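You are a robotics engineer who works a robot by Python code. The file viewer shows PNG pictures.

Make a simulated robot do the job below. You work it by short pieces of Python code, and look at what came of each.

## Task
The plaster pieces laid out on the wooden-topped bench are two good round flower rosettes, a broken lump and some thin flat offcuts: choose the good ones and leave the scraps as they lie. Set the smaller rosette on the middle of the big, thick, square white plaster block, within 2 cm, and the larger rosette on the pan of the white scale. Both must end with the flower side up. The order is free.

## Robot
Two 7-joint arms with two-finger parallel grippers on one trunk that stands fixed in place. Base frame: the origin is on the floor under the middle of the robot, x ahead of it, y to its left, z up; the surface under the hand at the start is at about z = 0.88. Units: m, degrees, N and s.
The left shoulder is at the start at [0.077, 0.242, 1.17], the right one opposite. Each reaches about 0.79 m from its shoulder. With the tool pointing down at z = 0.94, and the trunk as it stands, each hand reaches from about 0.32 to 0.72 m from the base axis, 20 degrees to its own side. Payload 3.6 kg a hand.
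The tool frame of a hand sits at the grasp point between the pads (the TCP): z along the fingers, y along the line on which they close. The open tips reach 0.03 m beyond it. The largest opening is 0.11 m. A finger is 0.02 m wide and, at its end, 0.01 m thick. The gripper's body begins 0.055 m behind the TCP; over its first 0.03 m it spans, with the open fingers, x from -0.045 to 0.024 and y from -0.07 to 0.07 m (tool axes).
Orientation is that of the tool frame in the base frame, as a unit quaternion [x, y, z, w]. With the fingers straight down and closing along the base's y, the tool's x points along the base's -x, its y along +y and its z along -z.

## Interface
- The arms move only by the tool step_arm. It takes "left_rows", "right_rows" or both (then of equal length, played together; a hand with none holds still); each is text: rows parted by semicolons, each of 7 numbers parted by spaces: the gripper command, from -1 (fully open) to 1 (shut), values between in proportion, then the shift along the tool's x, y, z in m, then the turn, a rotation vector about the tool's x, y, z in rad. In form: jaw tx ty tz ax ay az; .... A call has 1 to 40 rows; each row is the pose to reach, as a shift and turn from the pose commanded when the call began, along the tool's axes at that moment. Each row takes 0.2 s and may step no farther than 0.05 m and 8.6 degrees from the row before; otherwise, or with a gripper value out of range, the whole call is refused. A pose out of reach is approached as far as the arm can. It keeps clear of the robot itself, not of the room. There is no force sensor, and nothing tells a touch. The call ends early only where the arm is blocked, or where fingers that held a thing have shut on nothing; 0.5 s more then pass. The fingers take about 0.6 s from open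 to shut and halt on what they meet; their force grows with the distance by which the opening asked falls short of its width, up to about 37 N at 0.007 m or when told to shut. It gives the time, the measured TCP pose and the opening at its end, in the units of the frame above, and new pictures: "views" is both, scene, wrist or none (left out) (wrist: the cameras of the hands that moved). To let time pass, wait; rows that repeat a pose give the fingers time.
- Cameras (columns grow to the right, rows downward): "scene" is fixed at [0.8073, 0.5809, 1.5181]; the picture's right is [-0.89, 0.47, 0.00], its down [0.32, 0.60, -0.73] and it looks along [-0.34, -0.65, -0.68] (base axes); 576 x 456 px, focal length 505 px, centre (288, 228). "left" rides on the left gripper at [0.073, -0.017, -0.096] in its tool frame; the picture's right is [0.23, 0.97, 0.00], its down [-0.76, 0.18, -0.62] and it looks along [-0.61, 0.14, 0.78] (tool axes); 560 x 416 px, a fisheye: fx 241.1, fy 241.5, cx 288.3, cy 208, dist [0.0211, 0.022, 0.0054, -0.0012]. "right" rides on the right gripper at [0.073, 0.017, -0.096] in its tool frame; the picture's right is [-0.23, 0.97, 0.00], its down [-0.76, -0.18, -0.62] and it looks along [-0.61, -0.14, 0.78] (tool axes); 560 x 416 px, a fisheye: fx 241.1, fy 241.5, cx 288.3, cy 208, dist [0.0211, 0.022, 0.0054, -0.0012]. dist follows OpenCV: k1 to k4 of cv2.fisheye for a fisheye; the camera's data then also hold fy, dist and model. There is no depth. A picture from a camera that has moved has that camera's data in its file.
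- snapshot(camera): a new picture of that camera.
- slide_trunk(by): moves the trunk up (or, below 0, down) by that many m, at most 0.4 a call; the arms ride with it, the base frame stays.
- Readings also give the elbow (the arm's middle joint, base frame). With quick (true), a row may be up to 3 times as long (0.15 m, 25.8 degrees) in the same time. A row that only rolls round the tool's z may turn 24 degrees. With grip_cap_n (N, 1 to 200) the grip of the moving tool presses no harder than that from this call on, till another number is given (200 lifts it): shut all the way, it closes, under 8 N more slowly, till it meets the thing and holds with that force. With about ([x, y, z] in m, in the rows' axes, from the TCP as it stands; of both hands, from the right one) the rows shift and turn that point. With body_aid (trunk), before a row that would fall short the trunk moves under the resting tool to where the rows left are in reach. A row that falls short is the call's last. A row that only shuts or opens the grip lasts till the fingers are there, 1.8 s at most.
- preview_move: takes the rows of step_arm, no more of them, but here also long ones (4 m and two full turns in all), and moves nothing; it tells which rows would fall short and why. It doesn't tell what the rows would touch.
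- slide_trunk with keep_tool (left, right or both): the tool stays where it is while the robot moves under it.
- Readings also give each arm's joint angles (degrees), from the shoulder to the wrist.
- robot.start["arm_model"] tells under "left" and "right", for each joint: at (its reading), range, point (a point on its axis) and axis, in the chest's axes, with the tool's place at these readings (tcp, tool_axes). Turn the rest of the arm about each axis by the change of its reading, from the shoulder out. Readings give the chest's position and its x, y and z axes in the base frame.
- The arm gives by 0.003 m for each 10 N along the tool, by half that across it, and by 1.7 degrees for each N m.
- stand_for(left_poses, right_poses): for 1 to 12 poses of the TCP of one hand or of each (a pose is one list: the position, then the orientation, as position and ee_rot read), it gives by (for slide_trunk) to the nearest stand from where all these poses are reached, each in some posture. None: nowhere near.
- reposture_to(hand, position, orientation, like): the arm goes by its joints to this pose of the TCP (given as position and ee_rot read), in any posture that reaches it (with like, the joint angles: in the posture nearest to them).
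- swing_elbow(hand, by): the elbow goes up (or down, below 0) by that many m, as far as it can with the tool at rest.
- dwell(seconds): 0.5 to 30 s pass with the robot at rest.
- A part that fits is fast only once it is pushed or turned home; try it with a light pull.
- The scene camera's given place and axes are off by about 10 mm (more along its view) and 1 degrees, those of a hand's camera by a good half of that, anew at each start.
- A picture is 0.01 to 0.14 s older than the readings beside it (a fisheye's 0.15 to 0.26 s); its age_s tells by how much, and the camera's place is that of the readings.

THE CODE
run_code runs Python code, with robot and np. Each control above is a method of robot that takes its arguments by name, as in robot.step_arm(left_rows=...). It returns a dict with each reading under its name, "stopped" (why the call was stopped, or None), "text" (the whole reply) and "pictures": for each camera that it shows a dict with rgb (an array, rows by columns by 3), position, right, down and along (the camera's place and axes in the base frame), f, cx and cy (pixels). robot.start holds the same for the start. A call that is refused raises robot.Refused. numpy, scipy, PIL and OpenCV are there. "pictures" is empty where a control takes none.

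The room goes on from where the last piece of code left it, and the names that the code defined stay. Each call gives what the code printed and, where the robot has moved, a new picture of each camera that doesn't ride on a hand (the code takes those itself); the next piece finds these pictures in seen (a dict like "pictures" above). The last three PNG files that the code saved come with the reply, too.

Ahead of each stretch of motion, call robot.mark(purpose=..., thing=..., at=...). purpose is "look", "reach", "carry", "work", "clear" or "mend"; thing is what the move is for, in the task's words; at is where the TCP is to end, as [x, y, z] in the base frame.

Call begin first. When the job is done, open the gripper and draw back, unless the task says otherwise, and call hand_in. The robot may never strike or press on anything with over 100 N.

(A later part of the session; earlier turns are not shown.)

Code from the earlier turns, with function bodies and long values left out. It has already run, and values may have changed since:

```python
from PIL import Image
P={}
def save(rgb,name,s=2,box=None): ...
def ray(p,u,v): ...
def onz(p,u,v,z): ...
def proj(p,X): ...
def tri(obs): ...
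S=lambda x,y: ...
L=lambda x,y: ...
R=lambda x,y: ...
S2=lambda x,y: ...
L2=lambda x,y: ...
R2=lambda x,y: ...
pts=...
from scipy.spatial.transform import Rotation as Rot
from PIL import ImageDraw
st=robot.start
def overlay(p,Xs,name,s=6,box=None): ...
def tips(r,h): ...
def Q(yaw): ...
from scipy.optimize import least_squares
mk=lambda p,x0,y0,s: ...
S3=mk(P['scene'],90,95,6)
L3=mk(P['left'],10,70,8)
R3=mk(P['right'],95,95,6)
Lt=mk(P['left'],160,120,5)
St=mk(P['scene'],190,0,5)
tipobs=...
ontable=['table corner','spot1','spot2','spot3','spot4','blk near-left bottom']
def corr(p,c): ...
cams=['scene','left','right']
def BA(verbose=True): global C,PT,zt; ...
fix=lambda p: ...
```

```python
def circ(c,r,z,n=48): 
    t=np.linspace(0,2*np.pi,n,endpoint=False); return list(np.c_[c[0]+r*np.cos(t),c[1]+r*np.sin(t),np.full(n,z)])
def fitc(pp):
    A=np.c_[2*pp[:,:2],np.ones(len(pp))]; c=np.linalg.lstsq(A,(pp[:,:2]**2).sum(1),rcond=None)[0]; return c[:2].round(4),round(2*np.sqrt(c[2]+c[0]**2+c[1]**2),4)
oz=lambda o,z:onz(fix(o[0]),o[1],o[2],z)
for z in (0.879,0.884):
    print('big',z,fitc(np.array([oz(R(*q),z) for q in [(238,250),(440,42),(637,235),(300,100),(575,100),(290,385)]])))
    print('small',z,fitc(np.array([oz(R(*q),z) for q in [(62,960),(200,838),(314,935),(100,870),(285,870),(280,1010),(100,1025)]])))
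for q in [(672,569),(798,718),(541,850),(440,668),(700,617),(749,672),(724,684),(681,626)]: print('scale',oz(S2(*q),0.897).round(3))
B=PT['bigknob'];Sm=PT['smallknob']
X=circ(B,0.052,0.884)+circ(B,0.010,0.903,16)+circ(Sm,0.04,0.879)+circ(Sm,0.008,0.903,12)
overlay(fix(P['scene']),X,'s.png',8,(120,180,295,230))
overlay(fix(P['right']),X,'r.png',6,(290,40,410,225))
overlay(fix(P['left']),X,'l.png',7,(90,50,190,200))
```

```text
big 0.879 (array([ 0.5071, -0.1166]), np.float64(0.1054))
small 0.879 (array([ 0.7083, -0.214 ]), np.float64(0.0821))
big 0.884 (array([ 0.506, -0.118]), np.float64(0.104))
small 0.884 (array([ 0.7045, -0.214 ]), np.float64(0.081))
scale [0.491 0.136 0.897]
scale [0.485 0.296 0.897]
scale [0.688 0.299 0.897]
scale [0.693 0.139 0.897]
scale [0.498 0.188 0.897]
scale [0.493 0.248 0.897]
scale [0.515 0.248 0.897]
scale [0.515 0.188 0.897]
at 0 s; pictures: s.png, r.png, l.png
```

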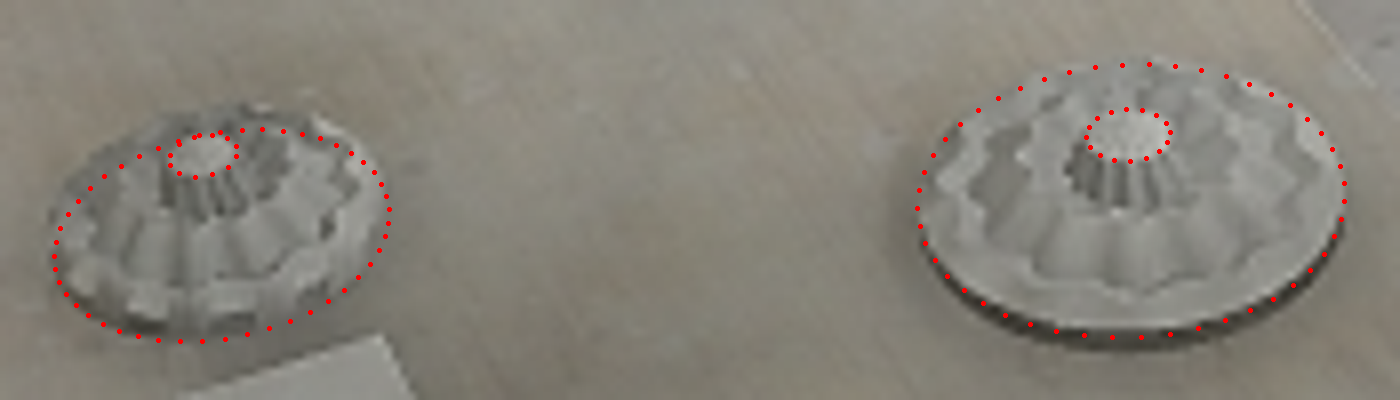

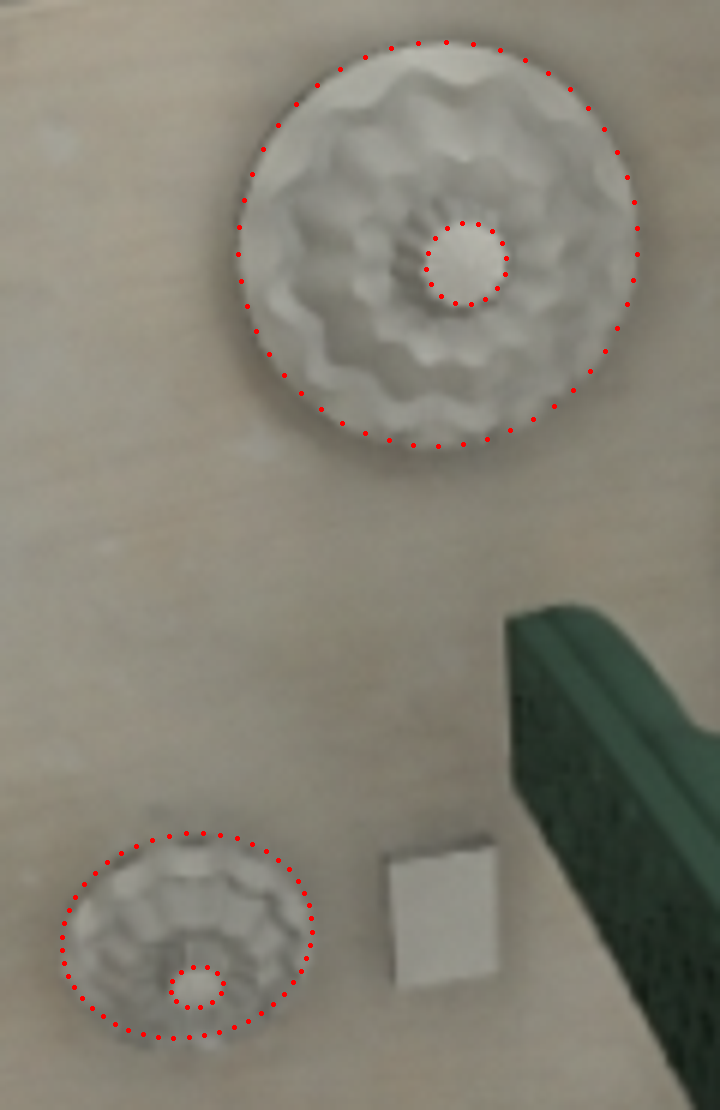

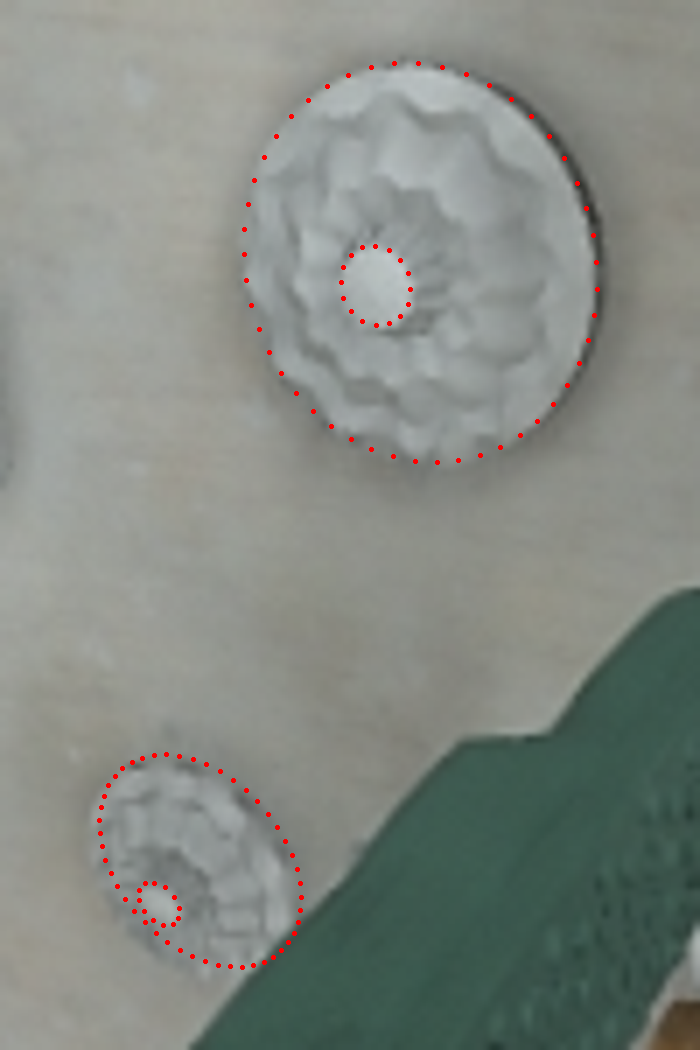

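```python
from scipy.spatial.transform import Slerp
from scipy.interpolate import CubicSpline, PchipInterpolator
cur=robot.start
def jaw(o): return 1-2*o/0.11
def rows_for(h,poses,rd=None):
    rd=rd or cur
    R0=Rot.from_quat(rd[h+'_ee_rot']);p0=np.array(rd[h+'_position'])
    out=[]
    for g,p,q in poses:
        t=R0.inv().apply(np.array(p)-p0); a=(R0.inv()*Rot.from_quat(q)).as_rotvec()
        out.append(' '.join('%.5f'%v for v in [g,*t,*a]))
    return ';'.join(out)
print(robot.preview_move(left_rows=rows_for('left',[(-1,[0.506,-0.118,0.97],Q(0)),(-1,[0.506,-0.118,0.91],Q(0)),(-1,[0.52,-0.08,0.98],Q(0)),(-1,[0.6,0.218,0.98],Q(0)),(-1,[0.6,0.218,0.928],Q(0))]))['text'])
print(robot.preview_move(right_rows=rows_for('right',[(-1,[0.7055,-0.2135,0.98],Q(40)),(-1,[0.7055,-0.2135,0.91],Q(40)),(-1,[0.63,0.027,0.98],Q(40)),(-1,[0.63,0.027,0.944],Q(40))]))['text'])
for ps in ([0.506,-0.118,0.91],[0.6,0.218,0.928]): print(robot.stand_for(left_poses=[ps+Q(0)])['text'])
for ps in ([0.7055,-0.2135,0.91],[0.63,0.027,0.944]): print(robot.stand_for(right_poses=[ps+Q(40)])['text'])
```

```text
every row is in reach
right hand would fall short: row 1, 2, 3, 4 (row 1: the arm is stretched; short by 0.032 m and 5.0 degrees; the last pose is in reach with the trunk moved by -0.05 m; with body_aid the robot looks for a place from which the rows are in reach)
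by: -0.2
by: -0.2
by: -0.2
by: -0.2
at 0 s; pictures: scene
```

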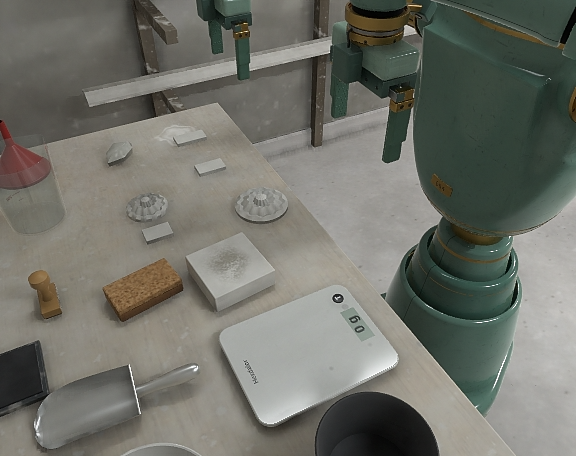

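```python
for x in (0.7055,0.72,0.74,0.76,0.79):
  for z in (0.91,0.99):
    print(x,z,robot.preview_move(right_rows=rows_for('right',[(-1,[x,-0.2135,z],Q(40))]))['text'][30:200])
```

```text
0.7055 0.91 ow 1 (row 1: the arm is stretched; short by 0.039 m and 5.0 degrees; the last pose is in reach with the trunk moved by -0.1 m; with body_aid the robot looks for a place f
0.7055 0.99 ow 1 (row 1: the arm is stretched; short by 0.032 m and 5.0 degrees; the last pose is in reach with the trunk moved by -0.1 m; with body_aid the robot looks for a place f
0.72 0.91 ow 1 (row 1: the arm is stretched; short by 0.058 m and 7.0 degrees; the last pose is in reach with the trunk moved by -0.15 m; with body_aid the robot looks for a place 
0.72 0.99 ow 1 (row 1: the arm is stretched; short by 0.049 m and 7.0 degrees; the last pose is in reach with the trunk moved by -0.2 m; with body_aid the robot looks for a place f
0.74 0.91 ow 1 (row 1: the arm is stretched; short by 0.083 m and 10.0 degrees; the last pose is in reach with the trunk moved by -0.2 m; with body_aid the robot looks for a place 
0.74 0.99 ow 1 (row 1: the arm is stretched; short by 0.073 m and 10.0 degrees; no clear posture reaches the last pose from here; with body_aid the robot looks for a place from whi
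0.76 0.91 ow 1 (row 1: the arm is stretched; short by 0.107 m and 12.0 degrees; no clear posture reaches the last pose from here; with body_aid the robot looks for a place from whi
0.76 0.99 ow 1 (row 1: the arm is stretched; short by 0.096 m and 12.0 degrees; no clear posture reaches the last pose from here; with body_aid the robot looks for a place from whi
0.79 0.91 ow 1 (row 1: the arm is stretched; short by 0.142 m and 15.0 degrees; no clear posture reaches the last pose from here; with body_aid the robot looks for a place from whi
0.79 0.99 ow 1 (row 1: the arm is stretched; short by 0.13 m and 15.0 degrees; no clear posture reaches the last pose from here; with body_aid the robot looks for a place from whic
at 0 s; pictures: scene
```

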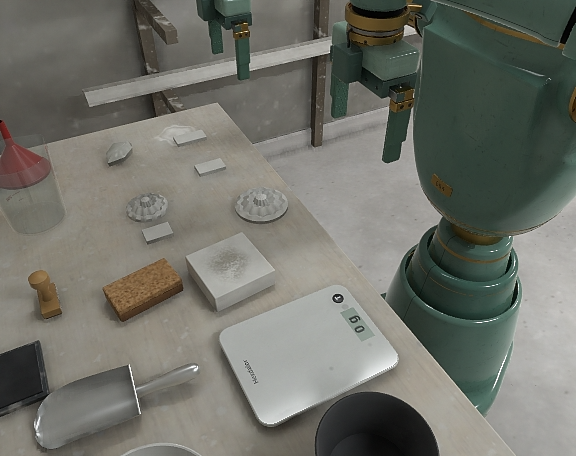

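```python
robot.mark(purpose='reach',thing='smaller rosette',at=[0.502,-0.235,0.982])
cur=robot.slide_trunk(by=-0.17)
print(cur['text'])
def snap(c):
    p=robot.snapshot(camera=c)['pictures'][c]; p['cam']=c; return p
P1={c:snap(c) for c in cams}; rd1=cur
print(robot.preview_move(left_rows=rows_for('left',[(-1,[0.506,-0.118,0.97],Q(0)),(-1,[0.506,-0.118,0.91],Q(0)),(-1,[0.52,-0.08,0.98],Q(0)),(-1,[0.6,0.218,0.98],Q(0)),(-1,[0.6,0.218,0.928],Q(0))]),
  right_rows=rows_for('right',[(-1,[0.7055,-0.2135,0.96],Q(40))]*5))['text'])
X=circ(B,0.052,0.885)+circ(B,0.010,0.903,16)+circ(Sm,0.04,0.885)+circ(Sm,0.008,0.903,12)+list(PT.values())
overlay(fix(P1['right']),X,'r.png',2)
overlay(fix(P1['left']),X,'l.png',2)
```

```text
clock: 2.7
left_position: [0.4801, 0.1279, 1.0053]
left_ee_rot: [-0.001, 1.0, -0.003, -0.019]
left_opening: 0.1099
left_joint angles: [145.9, 33.9, -96.1, 105.5, 163.7, -118.1, 111.8]
left_elbow: [0.3749, 0.3922, 1.1513]
right_position: [0.5034, -0.2342, 0.9837]
right_ee_rot: [-0.001, 1.0, -0.001, 0.001]
right_opening: 0.1101
right_joint angles: [149.5, 49.4, -105.7, 109.0, 157.3, -117.8, 97.2]
right_elbow: [0.3264, -0.4626, 1.1307]
trunk travel left (down, up): [-0.116, 0.647]
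chest position: [0.1278, -0.0011, 1.0037]
chest axes: [[0.9348, 0.0, -0.3552], [0.0, 1.0, 0.0], [0.3552, 0.0, 0.9348]]
the left hand was carried 0.017 m aside
every row is in reach
at 3 s; pictures: scene, r.png, l.png
```

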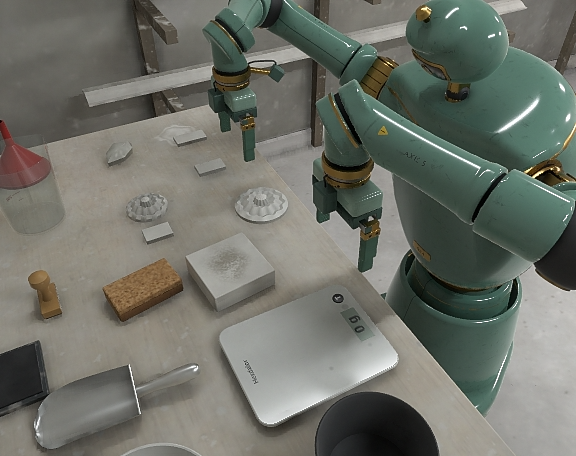

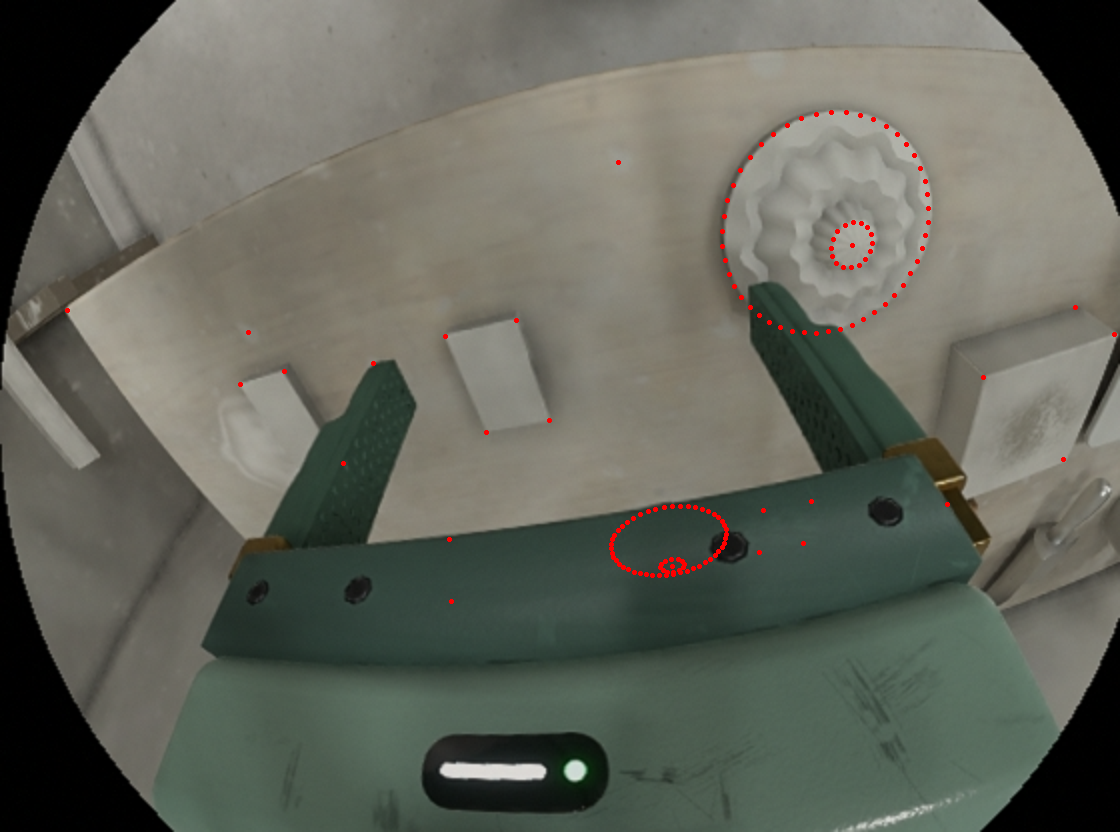

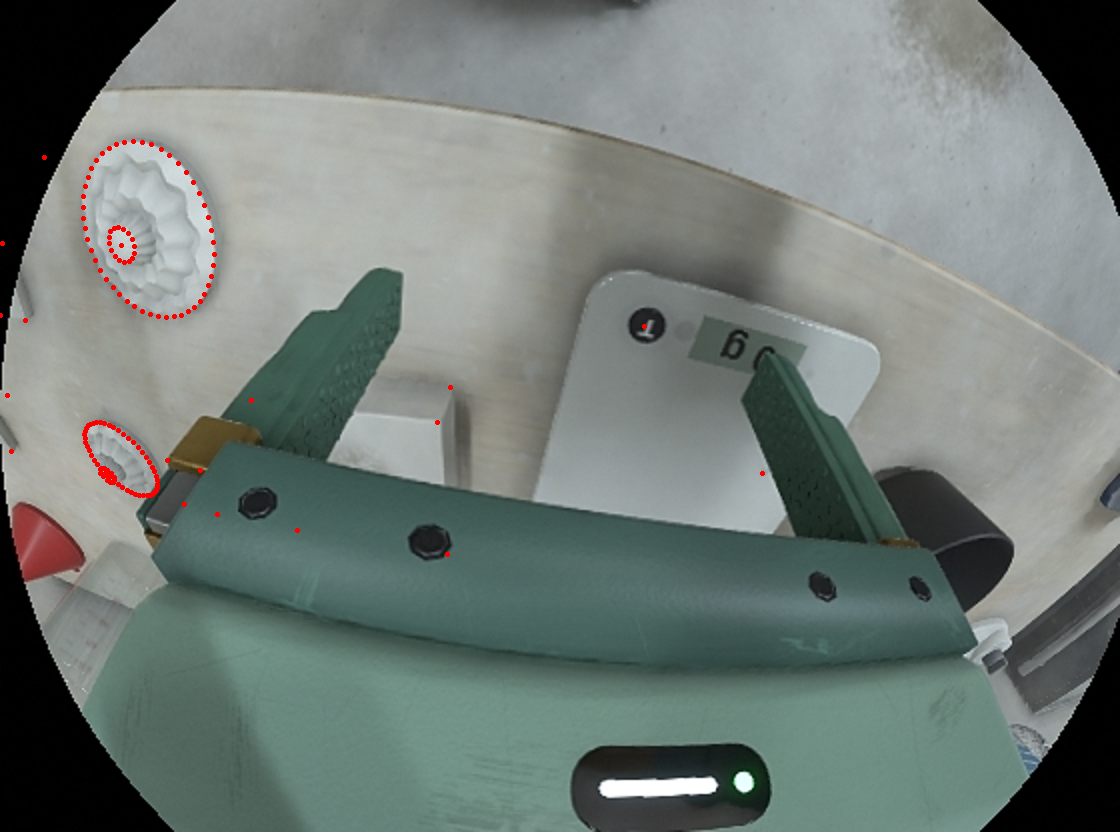

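```python
def path(h,way,q1,g0,g1,n,rd=None,gspan=(0,1)):
    """smooth Bezier path through control points 'way' (last = end), eased in time"""
    rd=rd or cur
    cp=np.array([rd[h+'_position']]+[list(w) for w in way],float)
    from math import comb
    k=len(cp)-1; u=np.linspace(0,1,400)
    cv=sum(comb(k,i)*((1-u)**(k-i)*u**i)[:,None]*cp[i] for i in range(k+1))
    sl=np.r_[0,np.cumsum(np.linalg.norm(np.diff(cv,axis=0),axis=1))]; sl/=max(sl[-1],1e-9)
    t=np.arange(1,n+1)/n; s=0.8*(3*t**2-2*t**3)+0.2*t
    sp=Slerp([0,1],Rot.from_quat([rd[h+'_ee_rot'],q1]))
    return [(g0+(g1-g0)*np.clip((si-gspan[0])/(gspan[1]-gspan[0]),0,1),np.array([np.interp(si,sl,cv[:,j]) for j in range(3)]),sp(min(si,1)).as_quat()) for si in s]
lr=rows_for('left',path('left',[[0.5,-0.09,1.0],[0.5058,-0.1176,0.945]],Q(0),-1,-1,9))
rr=rows_for('right',path('right',[[0.68,-0.216,0.985],[0.7055,-0.2135,0.95]],Q(40),-1,jaw(0.1),9))
pv=robot.preview_move(left_rows=lr,right_rows=rr)['text'];print(pv)
if pv.startswith('every row'):
    robot.mark(purpose='reach',thing='larger rosette',at=[0.506,-0.118,0.945])
    cur=robot.step_arm(left_rows=lr,right_rows=rr); print(cur['text'])
    P2={c:snap(c) for c in cams}; rd2=cur
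    overlay(fix(P2['right']),X,'r.png',4,(140,80,440,300))
    overlay(fix(P2['left']),X,'l.png',4,(140,80,440,300))
```

```text
every row is in reach
clock: 5.8
left_position: [0.5054, -0.1173, 0.9431]
left_ee_rot: [-0.001, 1.0, 0.001, -0.001]
left_opening: 0.1099
left_joint angles: [137.4, -9.9, -97.3, 70.1, 152.9, -107.3, 112.2]
left_elbow: [0.4178, 0.1575, 1.1291]
right_position: [0.7049, -0.2142, 0.9489]
right_ee_rot: [-0.341, 0.94, 0.002, 0.001]
right_opening: 0.101
right_joint angles: [125.2, 19.5, -90.0, 46.4, 143.0, -128.7, 33.9]
right_elbow: [0.4404, -0.3174, 1.0722]
left joints allow a turn about the tool's z of: [320.0, -70.0]
right joints allow a turn about the tool's z of: [150.0, -230.0]
trunk travel left (down, up): [-0.116, 0.647]
chest position: [0.129, -0.0006, 1.0044]
chest axes: [[0.9344, 0.0, -0.3562], [0.0, 1.0, 0.0001], [0.3562, -0.0001, 0.9344]]
at 6 s; pictures: scene, r.png, l.png
```

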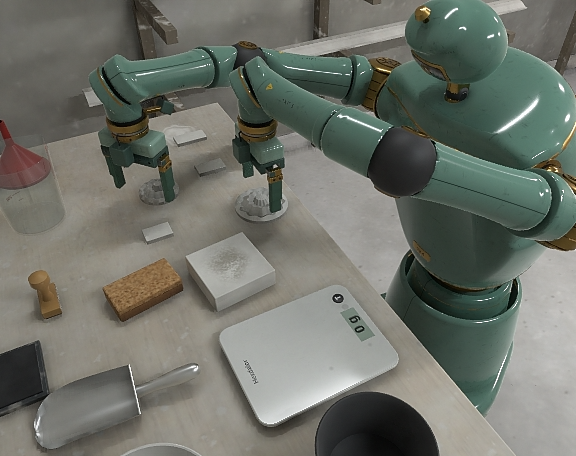

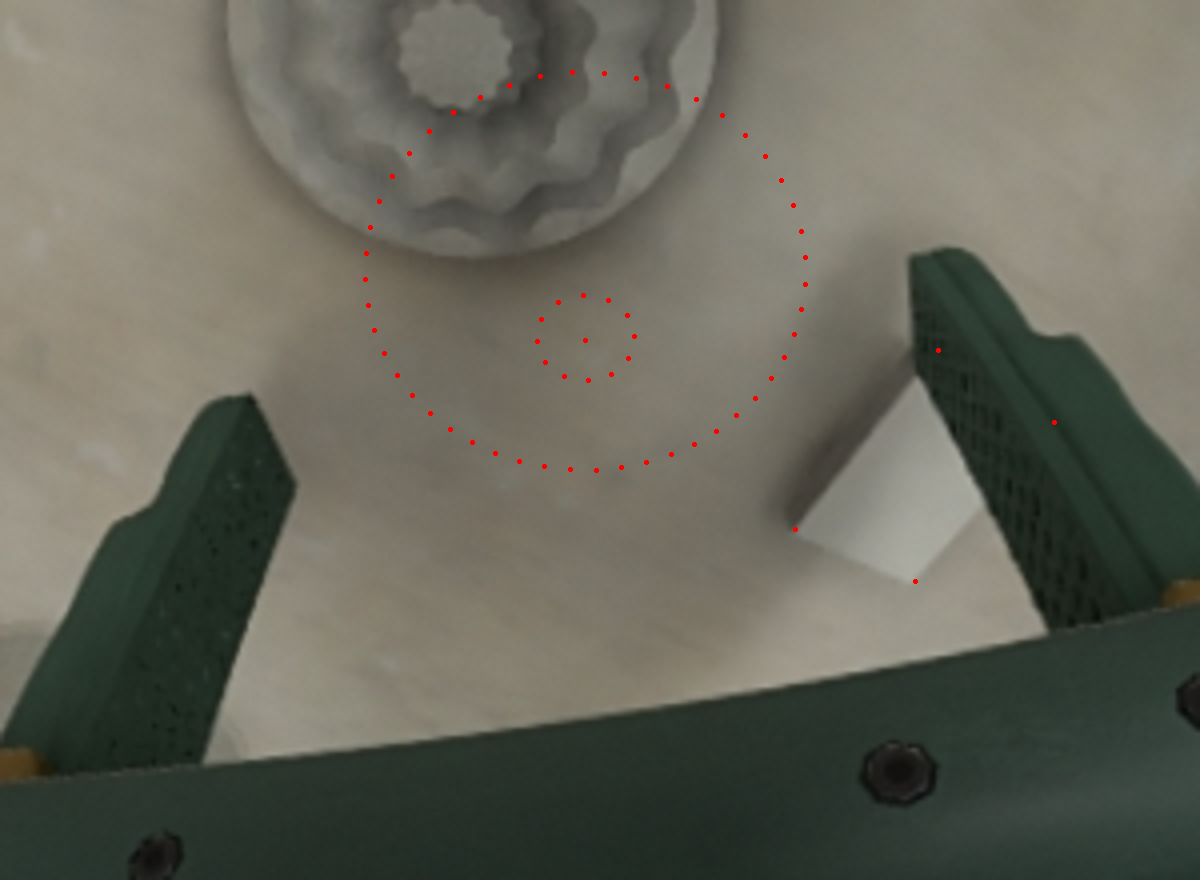

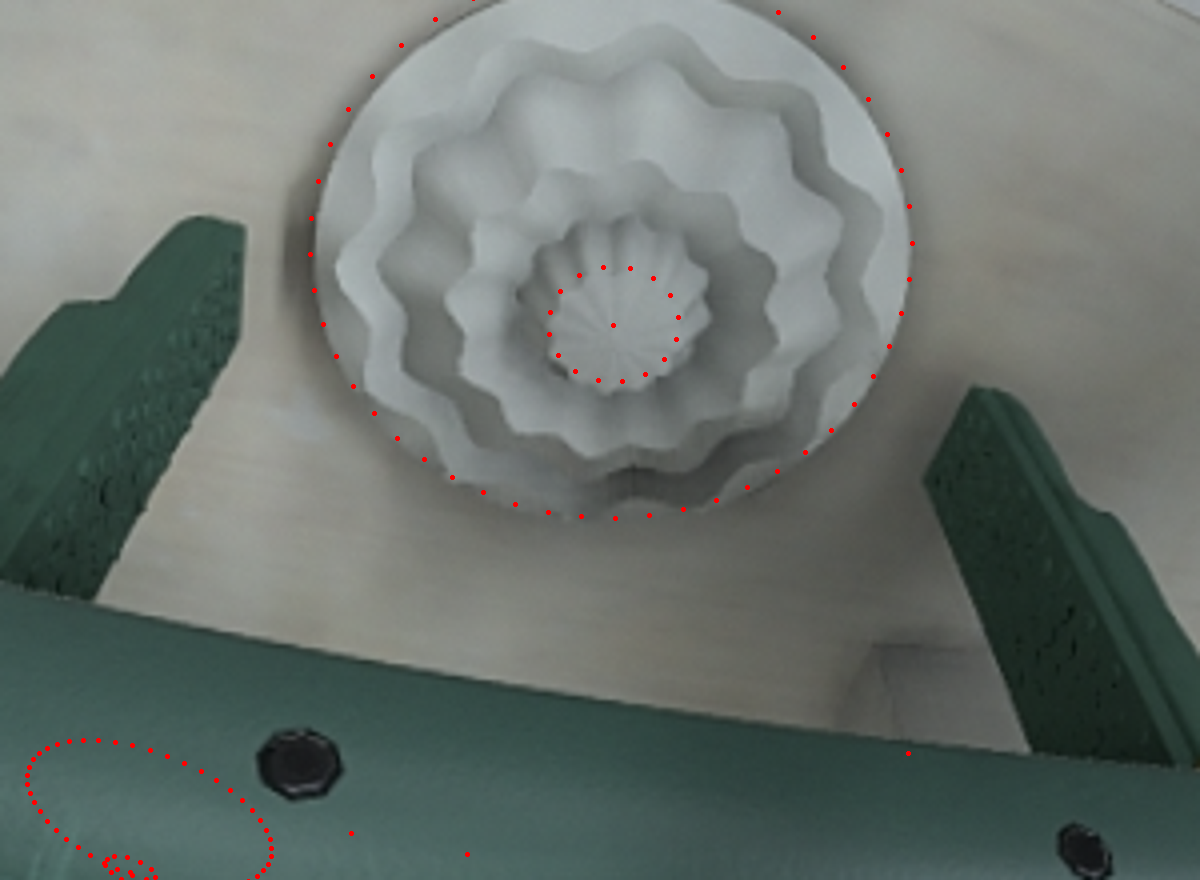

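```python
P2b={c:snap(c) for c in cams}
save(P2b['right']['rgb'],'r.png',4,(140,0,440,260))
overlay(fix(P2b['left']),X,'l.png',5,(170,50,410,250))
a=np.asarray(P['scene']['rgb']);b=np.asarray(P2b['scene']['rgb'])
save(np.vstack([a[110:270,0:320],b[110:270,0:320]]),'s.png',4)
```

```text
at 6 s; pictures: r.png, l.png, s.png
```

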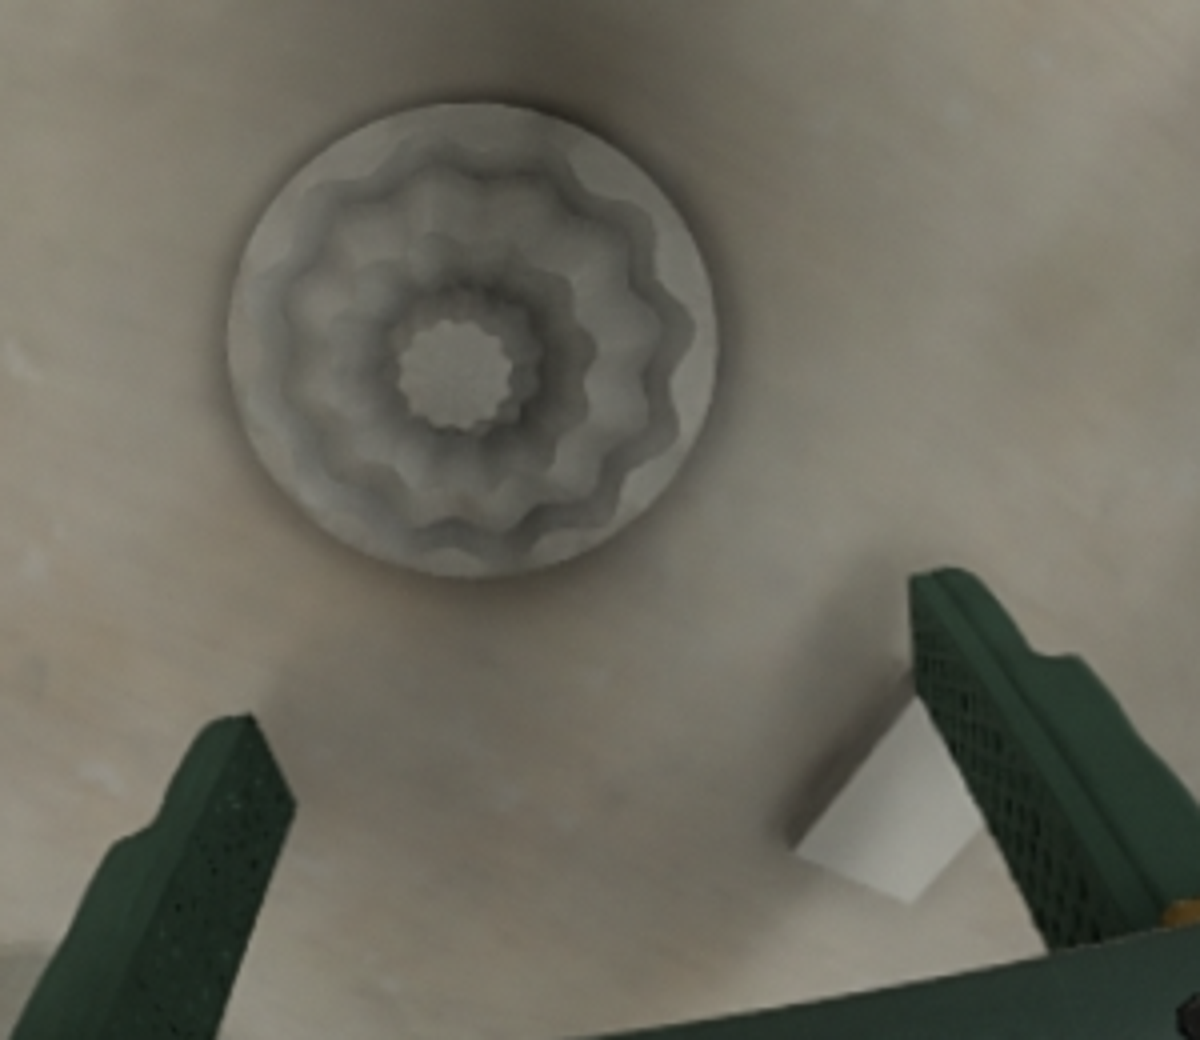

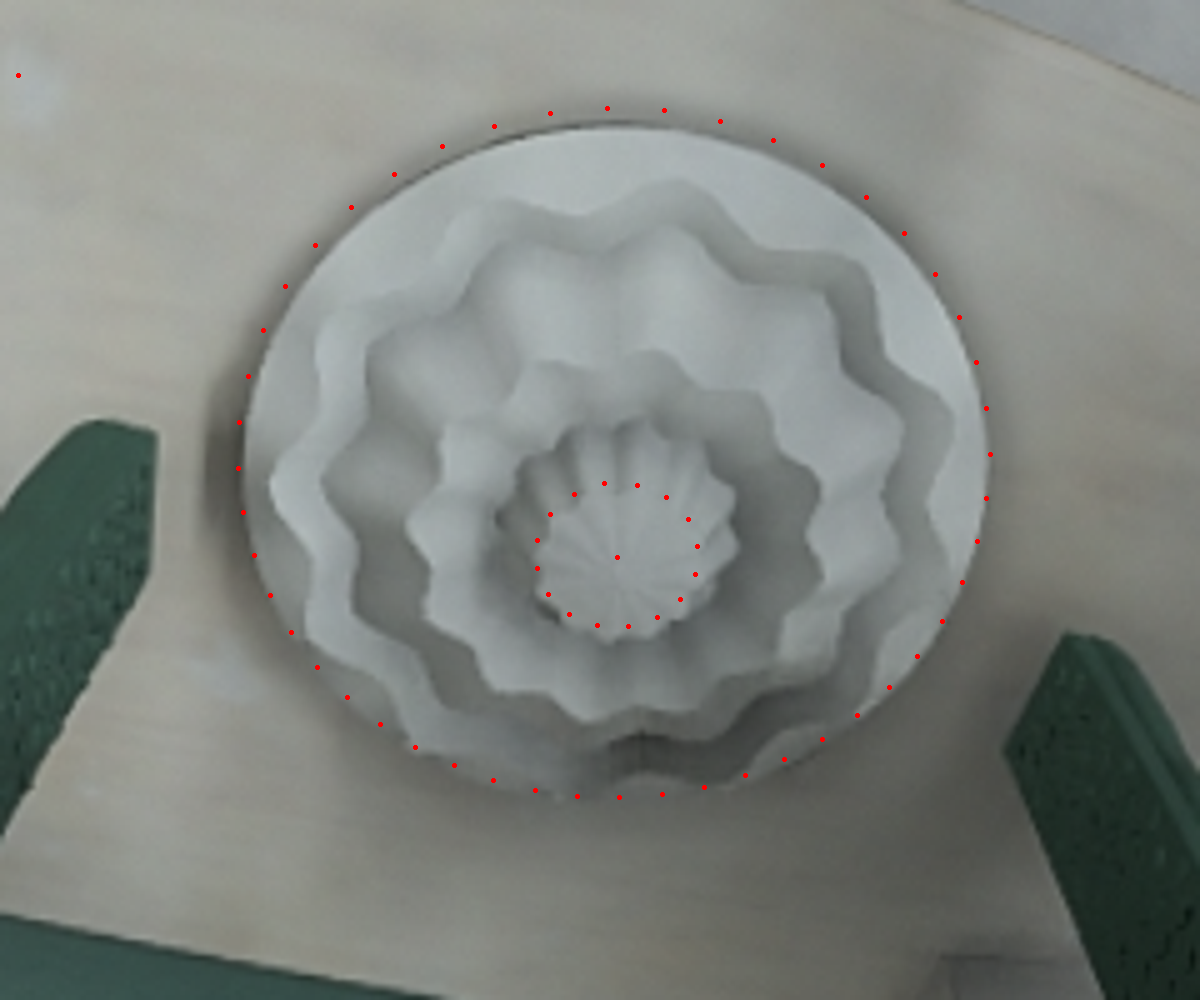

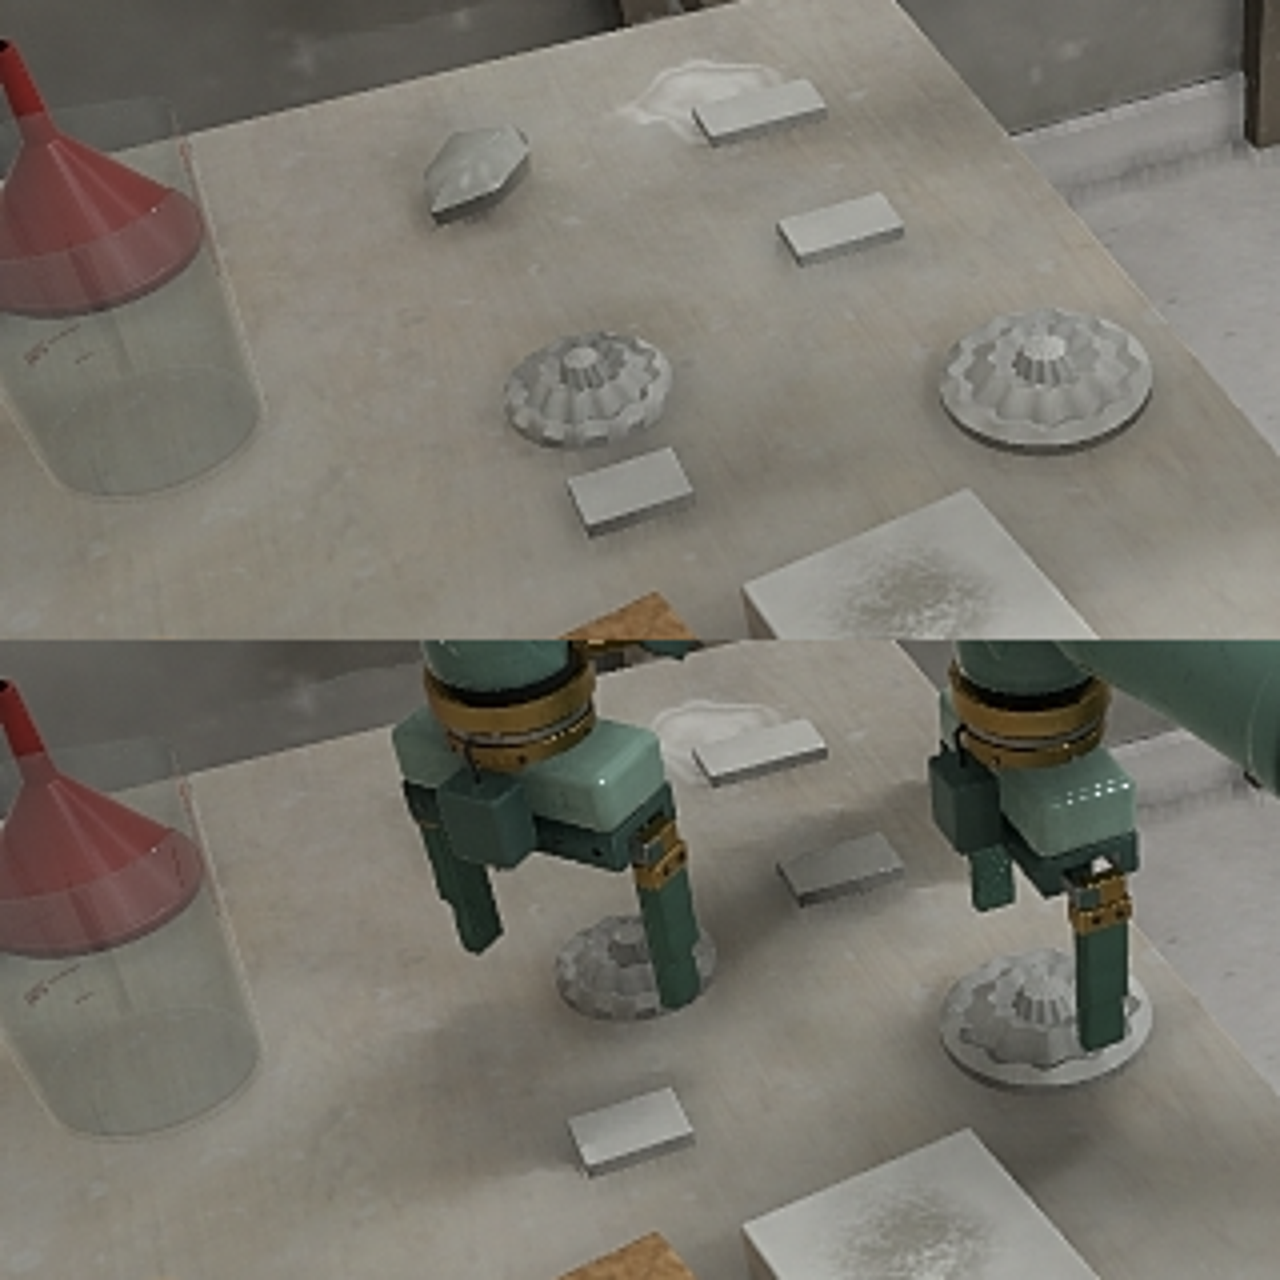

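```python
save(P1['right']['rgb'],'a.png',6,(100,140,300,230))
save(P1['right']['rgb'],'b.png',6,(350,45,560,250))
save(P1['left']['rgb'],'c.png',4,(30,60,350,230))
```

```text
at 6 s; pictures: a.png, b.png, c.png
```

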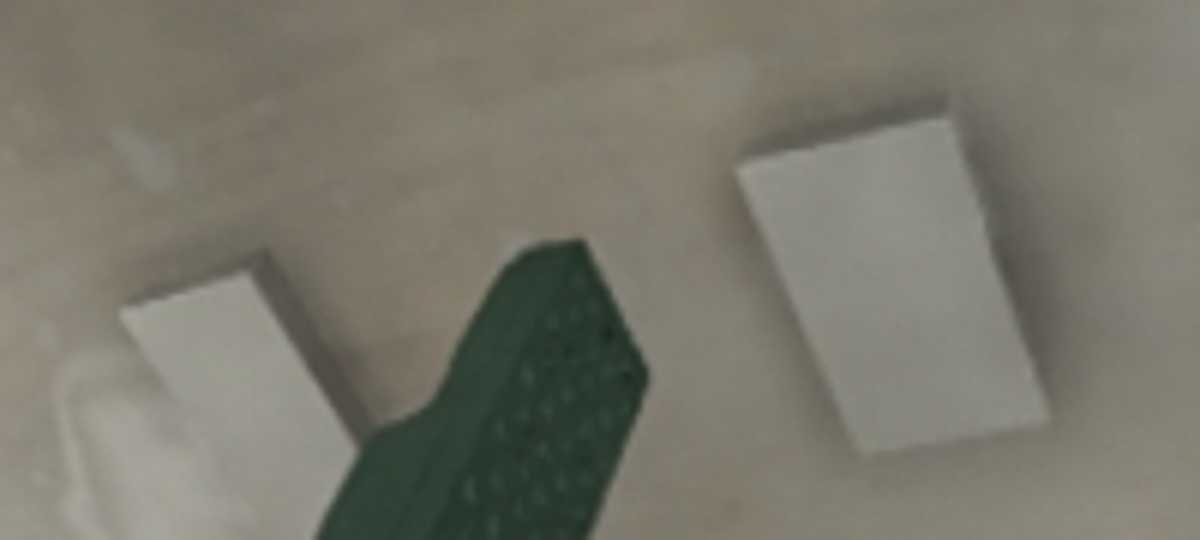

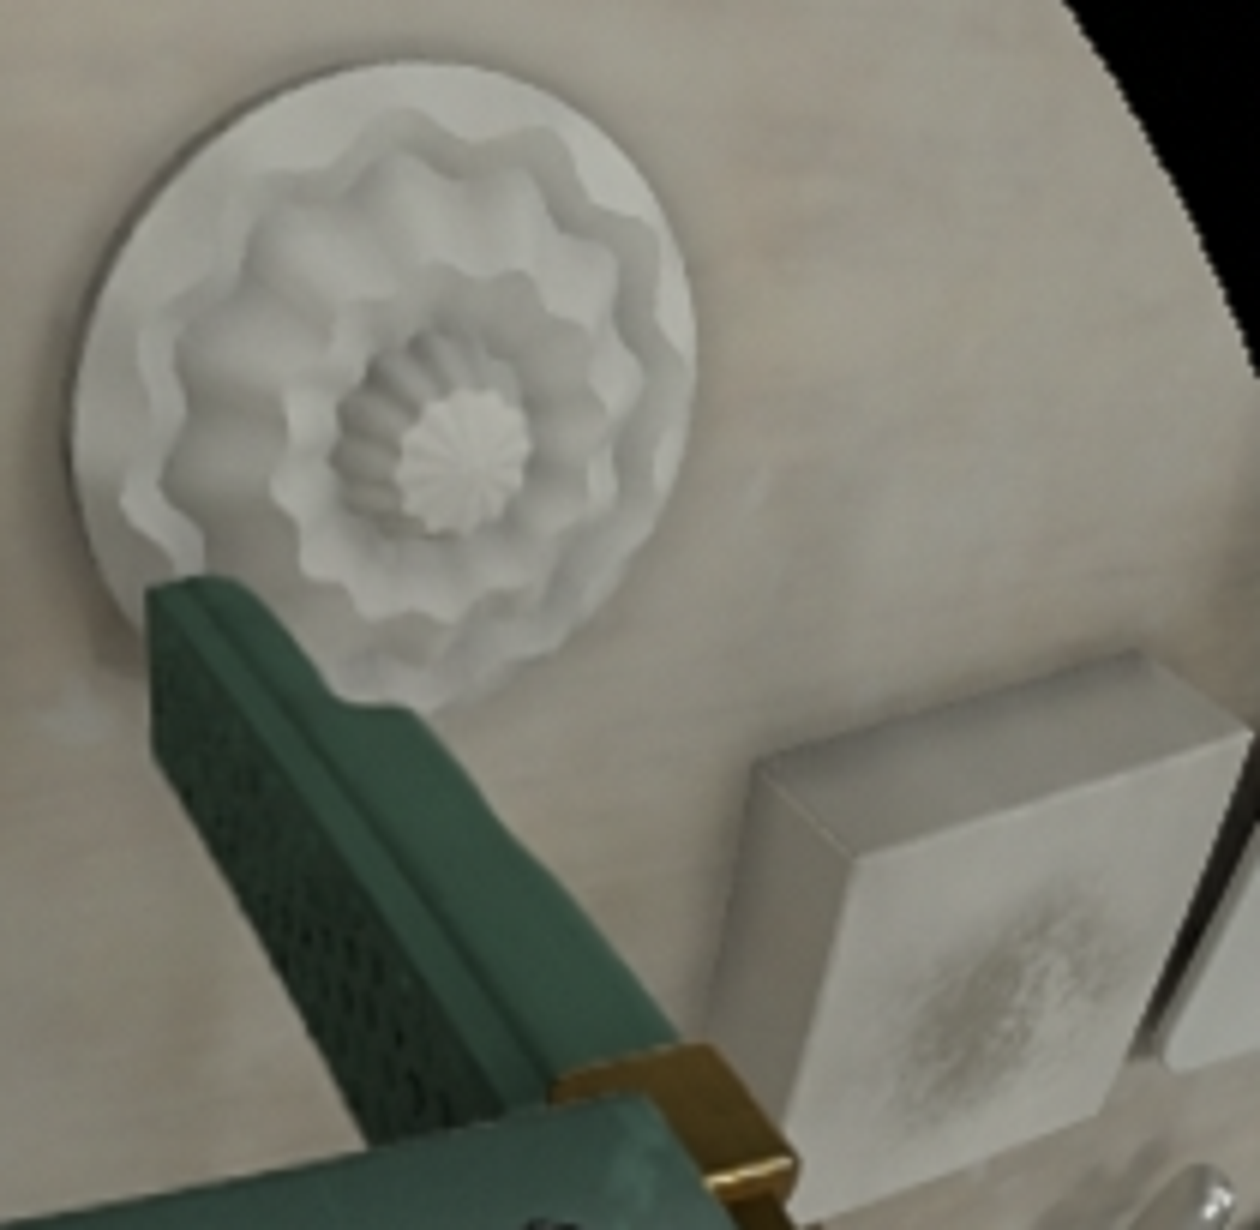

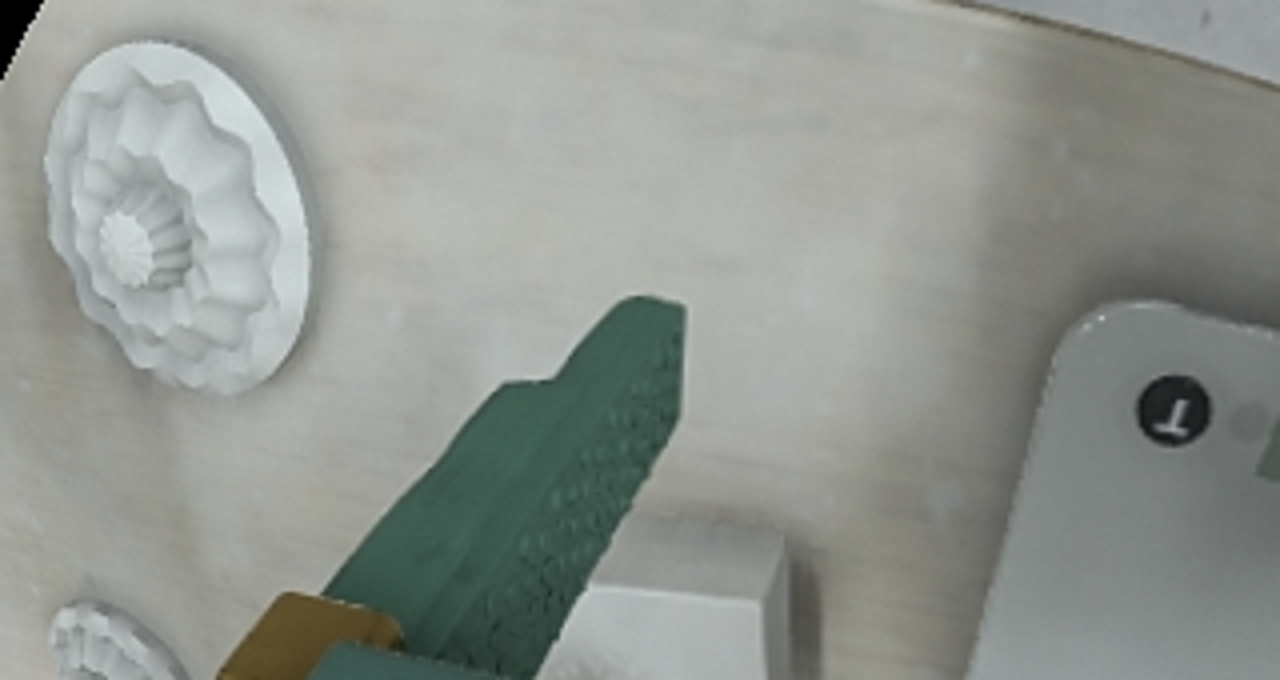

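```python
A1=mk(P1['right'],100,140,6);B1=mk(P1['right'],350,45,6);C1=mk(P1['left'],30,60,4)
R4=mk(P2b['right'],140,0,4);L4=mk(P2b['left'],170,50,5);S4=mk(P2b['scene'],0,110-160,4)
add={'o2 nr':[A1(736,168)],'o2 nl':[A1(949,116)],'o2 fl':[A1(1050,422)],'o2 fr':[A1(863,456)],'o3 nr':[A1(119,313)],'o3 nl':[A1(248,269)],
'spot3':[A1(146,162)],'bigknob':[B1(466,462),C1(127,248),L4(617,570)],'blk near-right':[B1(855,864)],'blk near-left':[B1(1252,734),C1(762,601)],
'blk far-left':[B1(1097,1111)],'blk near-left bottom':[B1(1138,649),C1(785,533)],'T':[C1(1174,410)],
'off near-right':[R4(796,850)],'off far-right':[R4(910,904)],'spot4':[L4(22,95)]}
for k,v in add.items(): pts[k]=pts[k]+v
pts['blk near-right bottom']=[B1(755,765),L4(942,957),R(750,487)]; ontable.append('blk near-right bottom')
pts['small2']=[R4(456,375),S4(629,939)]
BA()
def rimfit(p,c,r,z,w=0.004,sign=1):
    from scipy.ndimage import map_coordinates,gaussian_filter
    g=gaussian_filter(np.asarray(p['rgb']).astype(float).mean(2),0.6); q=fix(p); out=[]
    for t in np.linspace(0,2*np.pi,90,endpoint=False):
        rr=np.linspace(r-w,r+w,81); Xs=np.c_[c[0]+rr*np.cos(t),c[1]+rr*np.sin(t),np.full(81,z)]
        uv=proj(q,Xs)-0.5; v=map_coordinates(g,[uv[:,1],uv[:,0]],order=3); d=-np.gradient(v)*sign; i=d.argmax()
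        if 3<i<77 and d[i]>0.5: out.append(Xs[i])
    out=np.array(out)
    for _ in range(4):
        cc,D=fitc(out); e=np.abs(np.hypot(*(out[:,:2]-cc).T)-D/2); out=out[e<max(0.0003,np.percentile(e,85))]
    return fitc(out),len(out)
for z in (0.882,0.885,0.888):
    print(z,'big',[rimfit(p,PT['bigknob'],0.0515,z) for p in (P['right'],P1['right'],P1['left'],P2b['left'])])
    print('  small',rimfit(P2b['right'],PT['small2'],0.04,z))
```

```text
cost 7507.726400043483 149 table 0.878 0.0009 tip [0.0096 0.0298]
scene [-0.5  -1.11  0.01] [ 0.0112 -0.0077 -0.0129]
left [-0.22  0.74 -0.64] [-0.0042  0.0034  0.0053]
right [-1.26  1.31 -0.1 ] [-0.001  -0.0026  0.003 ]
bigknob [ 0.5086 -0.1154  0.9009] [0.0003 0.0002 0.0008] [[0.5, -0.1], [-0.4, -1.0], [0.0, -1.8], [-0.5, 2.0], [0.4, 0.3], [0.4, -0.4]]
smallknob [ 0.7129 -0.2095  0.9034] [0.0007 0.0007 0.0011] [[0.6, 0.4], [-0.3, 1.0], [-0.3, -0.2]]
blk near-right [ 0.5853 -0.0285  0.9127] [0.0005 0.0005 0.0008] [[0.9, -0.1], [0.4, -0.8], [-0.4, 1.1]]
blk near-left [0.5723 0.0794 0.9127] [0.0004 0.0003 0.0008] [[1.0, -0.5], [-0.3, -0.3], [0.9, -1.4], [-1.1, 0.8], [0.1, 0.9]]
blk far-left [0.6811 0.0928 0.9135] [0.0006 0.0005 0.0009] [[0.6, 0.3], [0.6, 0.3], [0.2, -0.7], [-1.6, 0.2]]
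blk far-right [ 0.6943 -0.0164  0.913 ] [0.0006 0.0007 0.0009] [[0.2, 0.2], [-0.3, 0.2]]
blk near-left bottom [0.5736 0.0793 0.8783] [0.0004 0.0004 0.0009] [[0.9, -0.8], [0.3, -0.1], [0.1, -1.5], [-1.9, 1.3], [0.9, 0.3]]
off near-right [ 0.7183 -0.1506  0.8934] [0.0004 0.0004 0.0009] [[-15.2, 0.6], [-1.8, 14.7], [8.5, -8.9]]
off near-left [ 0.6899 -0.1099  0.8933] [0.0006 0.0006 0.0009] [[0.4, -1.7], [1.1, 1.1]]
off far-left [ 0.7398 -0.1087  0.8934] [0.0007 0.0007 0.0009] [[0.3, -1.4], [1.1, 1.1]]
off far-right [ 0.7309 -0.1275  0.8965] [0.0004 0.0005 0.0009] [[7.1, 1.1], [9.1, -2.9], [-7.0, -0.4]]
T [0.5053 0.1669 0.8953] [0.0006 0.0005 0.0012] [[-0.5, 0.2], [0.2, -0.6], [0.1, -1.1], [-0.2, 0.7]]
table corner [ 0.4404 -0.5411  0.8779] [0.0008 0.0011 0.0009] [[-0.3, -0.5], [0.2, -0.3]]
dot [0.5789 0.2705 0.8957] [0.0009 0.0009 0.0016] [[-0.3, -0.1], [0.4, -0.2]]
o2 nr [ 0.526  -0.2975  0.8832] [0.0005 0.0004 0.0009] [[0.1, 0.5], [0.3, -0.3], [-1.2, -1.5], [0.6, 1.2]]
o2 nl [ 0.5256 -0.2627  0.8831] [0.0004 0.0004 0.0009] [[0.3, 0.6], [-0.1, -0.6], [-0.9, -1.6], [0.5, 1.4]]
o2 fl [ 0.5863 -0.2625  0.8833] [0.0005 0.0004 0.0009] [[-0.1, 0.5], [0.1, -0.1], [-0.7, -0.8], [0.3, 0.5]]
o2 fr [ 0.5867 -0.2972  0.8832] [0.0005 0.0005 0.0009] [[-0.1, 0.6], [0.1, -0.2], [-0.6, -0.8], [0.2, 0.6]]
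o3 nr [ 0.522  -0.4279  0.8831] [0.0006 0.0009 0.001 ] [[0.1, -0.0], [-0.1, -0.5], [-1.3, -1.0], [1.1, 0.8]]
o3 nl [ 0.5216 -0.3933  0.8829] [0.0005 0.0008 0.001 ] [[0.4, 0.1], [-0.5, -0.4], [-1.4, -1.6], [1.2, 1.3]]
o3 fl [ 0.5927 -0.3927  0.8833] [0.0007 0.0008 0.001 ] [[-0.3, 0.2], [0.6, 0.1], [-0.4, -0.3]]
lump [ 0.7504 -0.3862  0.8893] [0.0012 0.0015 0.0017] [[0.2, 0.3], [-0.3, 0.5], [-0.1, -0.2]]
spot1 [ 0.6836 -0.3593  0.878 ] [0.001  0.0011 0.0009] [[0.3, 0.3], [-0.3, 1.1], [-0.3, -0.6]]
spot2 [ 0.5364 -0.3421  0.8779] [0.0008 0.0009 0.0009] [[0.3, -0.4], [-0.2, 0.6], [0.1, -0.2]]
spot3 [ 0.4974 -0.4064  0.8779] [0.0007 0.0009 0.0009] [[0.6, -0.6], [-0.6, -1.2], [0.6, 1.1]]
spot4 [ 0.4684 -0.2055  0.8779] [0.0004 0.0005 0.0009] [[0.3, -1.2], [-0.9, -0.2], [-0.8, -1.5], [0.6, 1.1]]
blk near-right bottom [ 0.5865 -0.0274  0.8779] [0.0006 0.0005 0.0009] [[-0.9, 0.5], [0.5, 0.5], [0.0, -1.2]]
small2 [ 0.6742 -0.2497  0.897 ] [0.0004 0.0003 0.0012] [[-0.5, 0.6], [2.6, 0.2]]
[-3.5  0.6 -4.2  0.3 -0.8  1.4  0.1  0.4 -1.1 -0.6 -0.9 -0.1 -2.4 -1.4
 -2.4 -1.2  2.5 -0.8  1.7 -1.1 -2.   1.8 -2.4  1.5]
0.882 big [((array([ 0.512 , -0.1153]), np.float64(0.1035)), 48), ((array([ 0.5078, -0.1147]), np.float64(0.1051)), 46), ((array([ 0.5093, -0.1178]), np.float64(0.105)), 50), ((array([ 0.5093, -0.115 ]), np.float64(0.1061)), 58)]
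  small ((array([ 0.6739, -0.2492]), np.float64(0.079)), 85)
0.885 big [((array([ 0.5115, -0.1162]), np.float64(0.1029)), 54), ((array([ 0.5069, -0.1161]), np.float64(0.1041)), 44), ((array([ 0.5082, -0.1148]), np.float64(0.1037)), 55), ((array([ 0.5079, -0.1155]), np.float64(0.1041)), 64)]
  small ((array([ 0.6731, -0.2492]), np.float64(0.0775)), 86)
0.888 big [((array([ 0.5108, -0.117 ]), np.float64(0.1021)), 59), ((array([ 0.506 , -0.1179]), np.float64(0.1029)), 44), ((array([ 0.507 , -0.1119]), np.float64(0.1026)), 42), ((array([ 0.5066, -0.1159]), np.float64(0.102)), 68)]
  small ((array([ 0.6725, -0.2492]), np.float64(0.076)), 80)
at 6 s; pictures: none, as the robot has not moved
```

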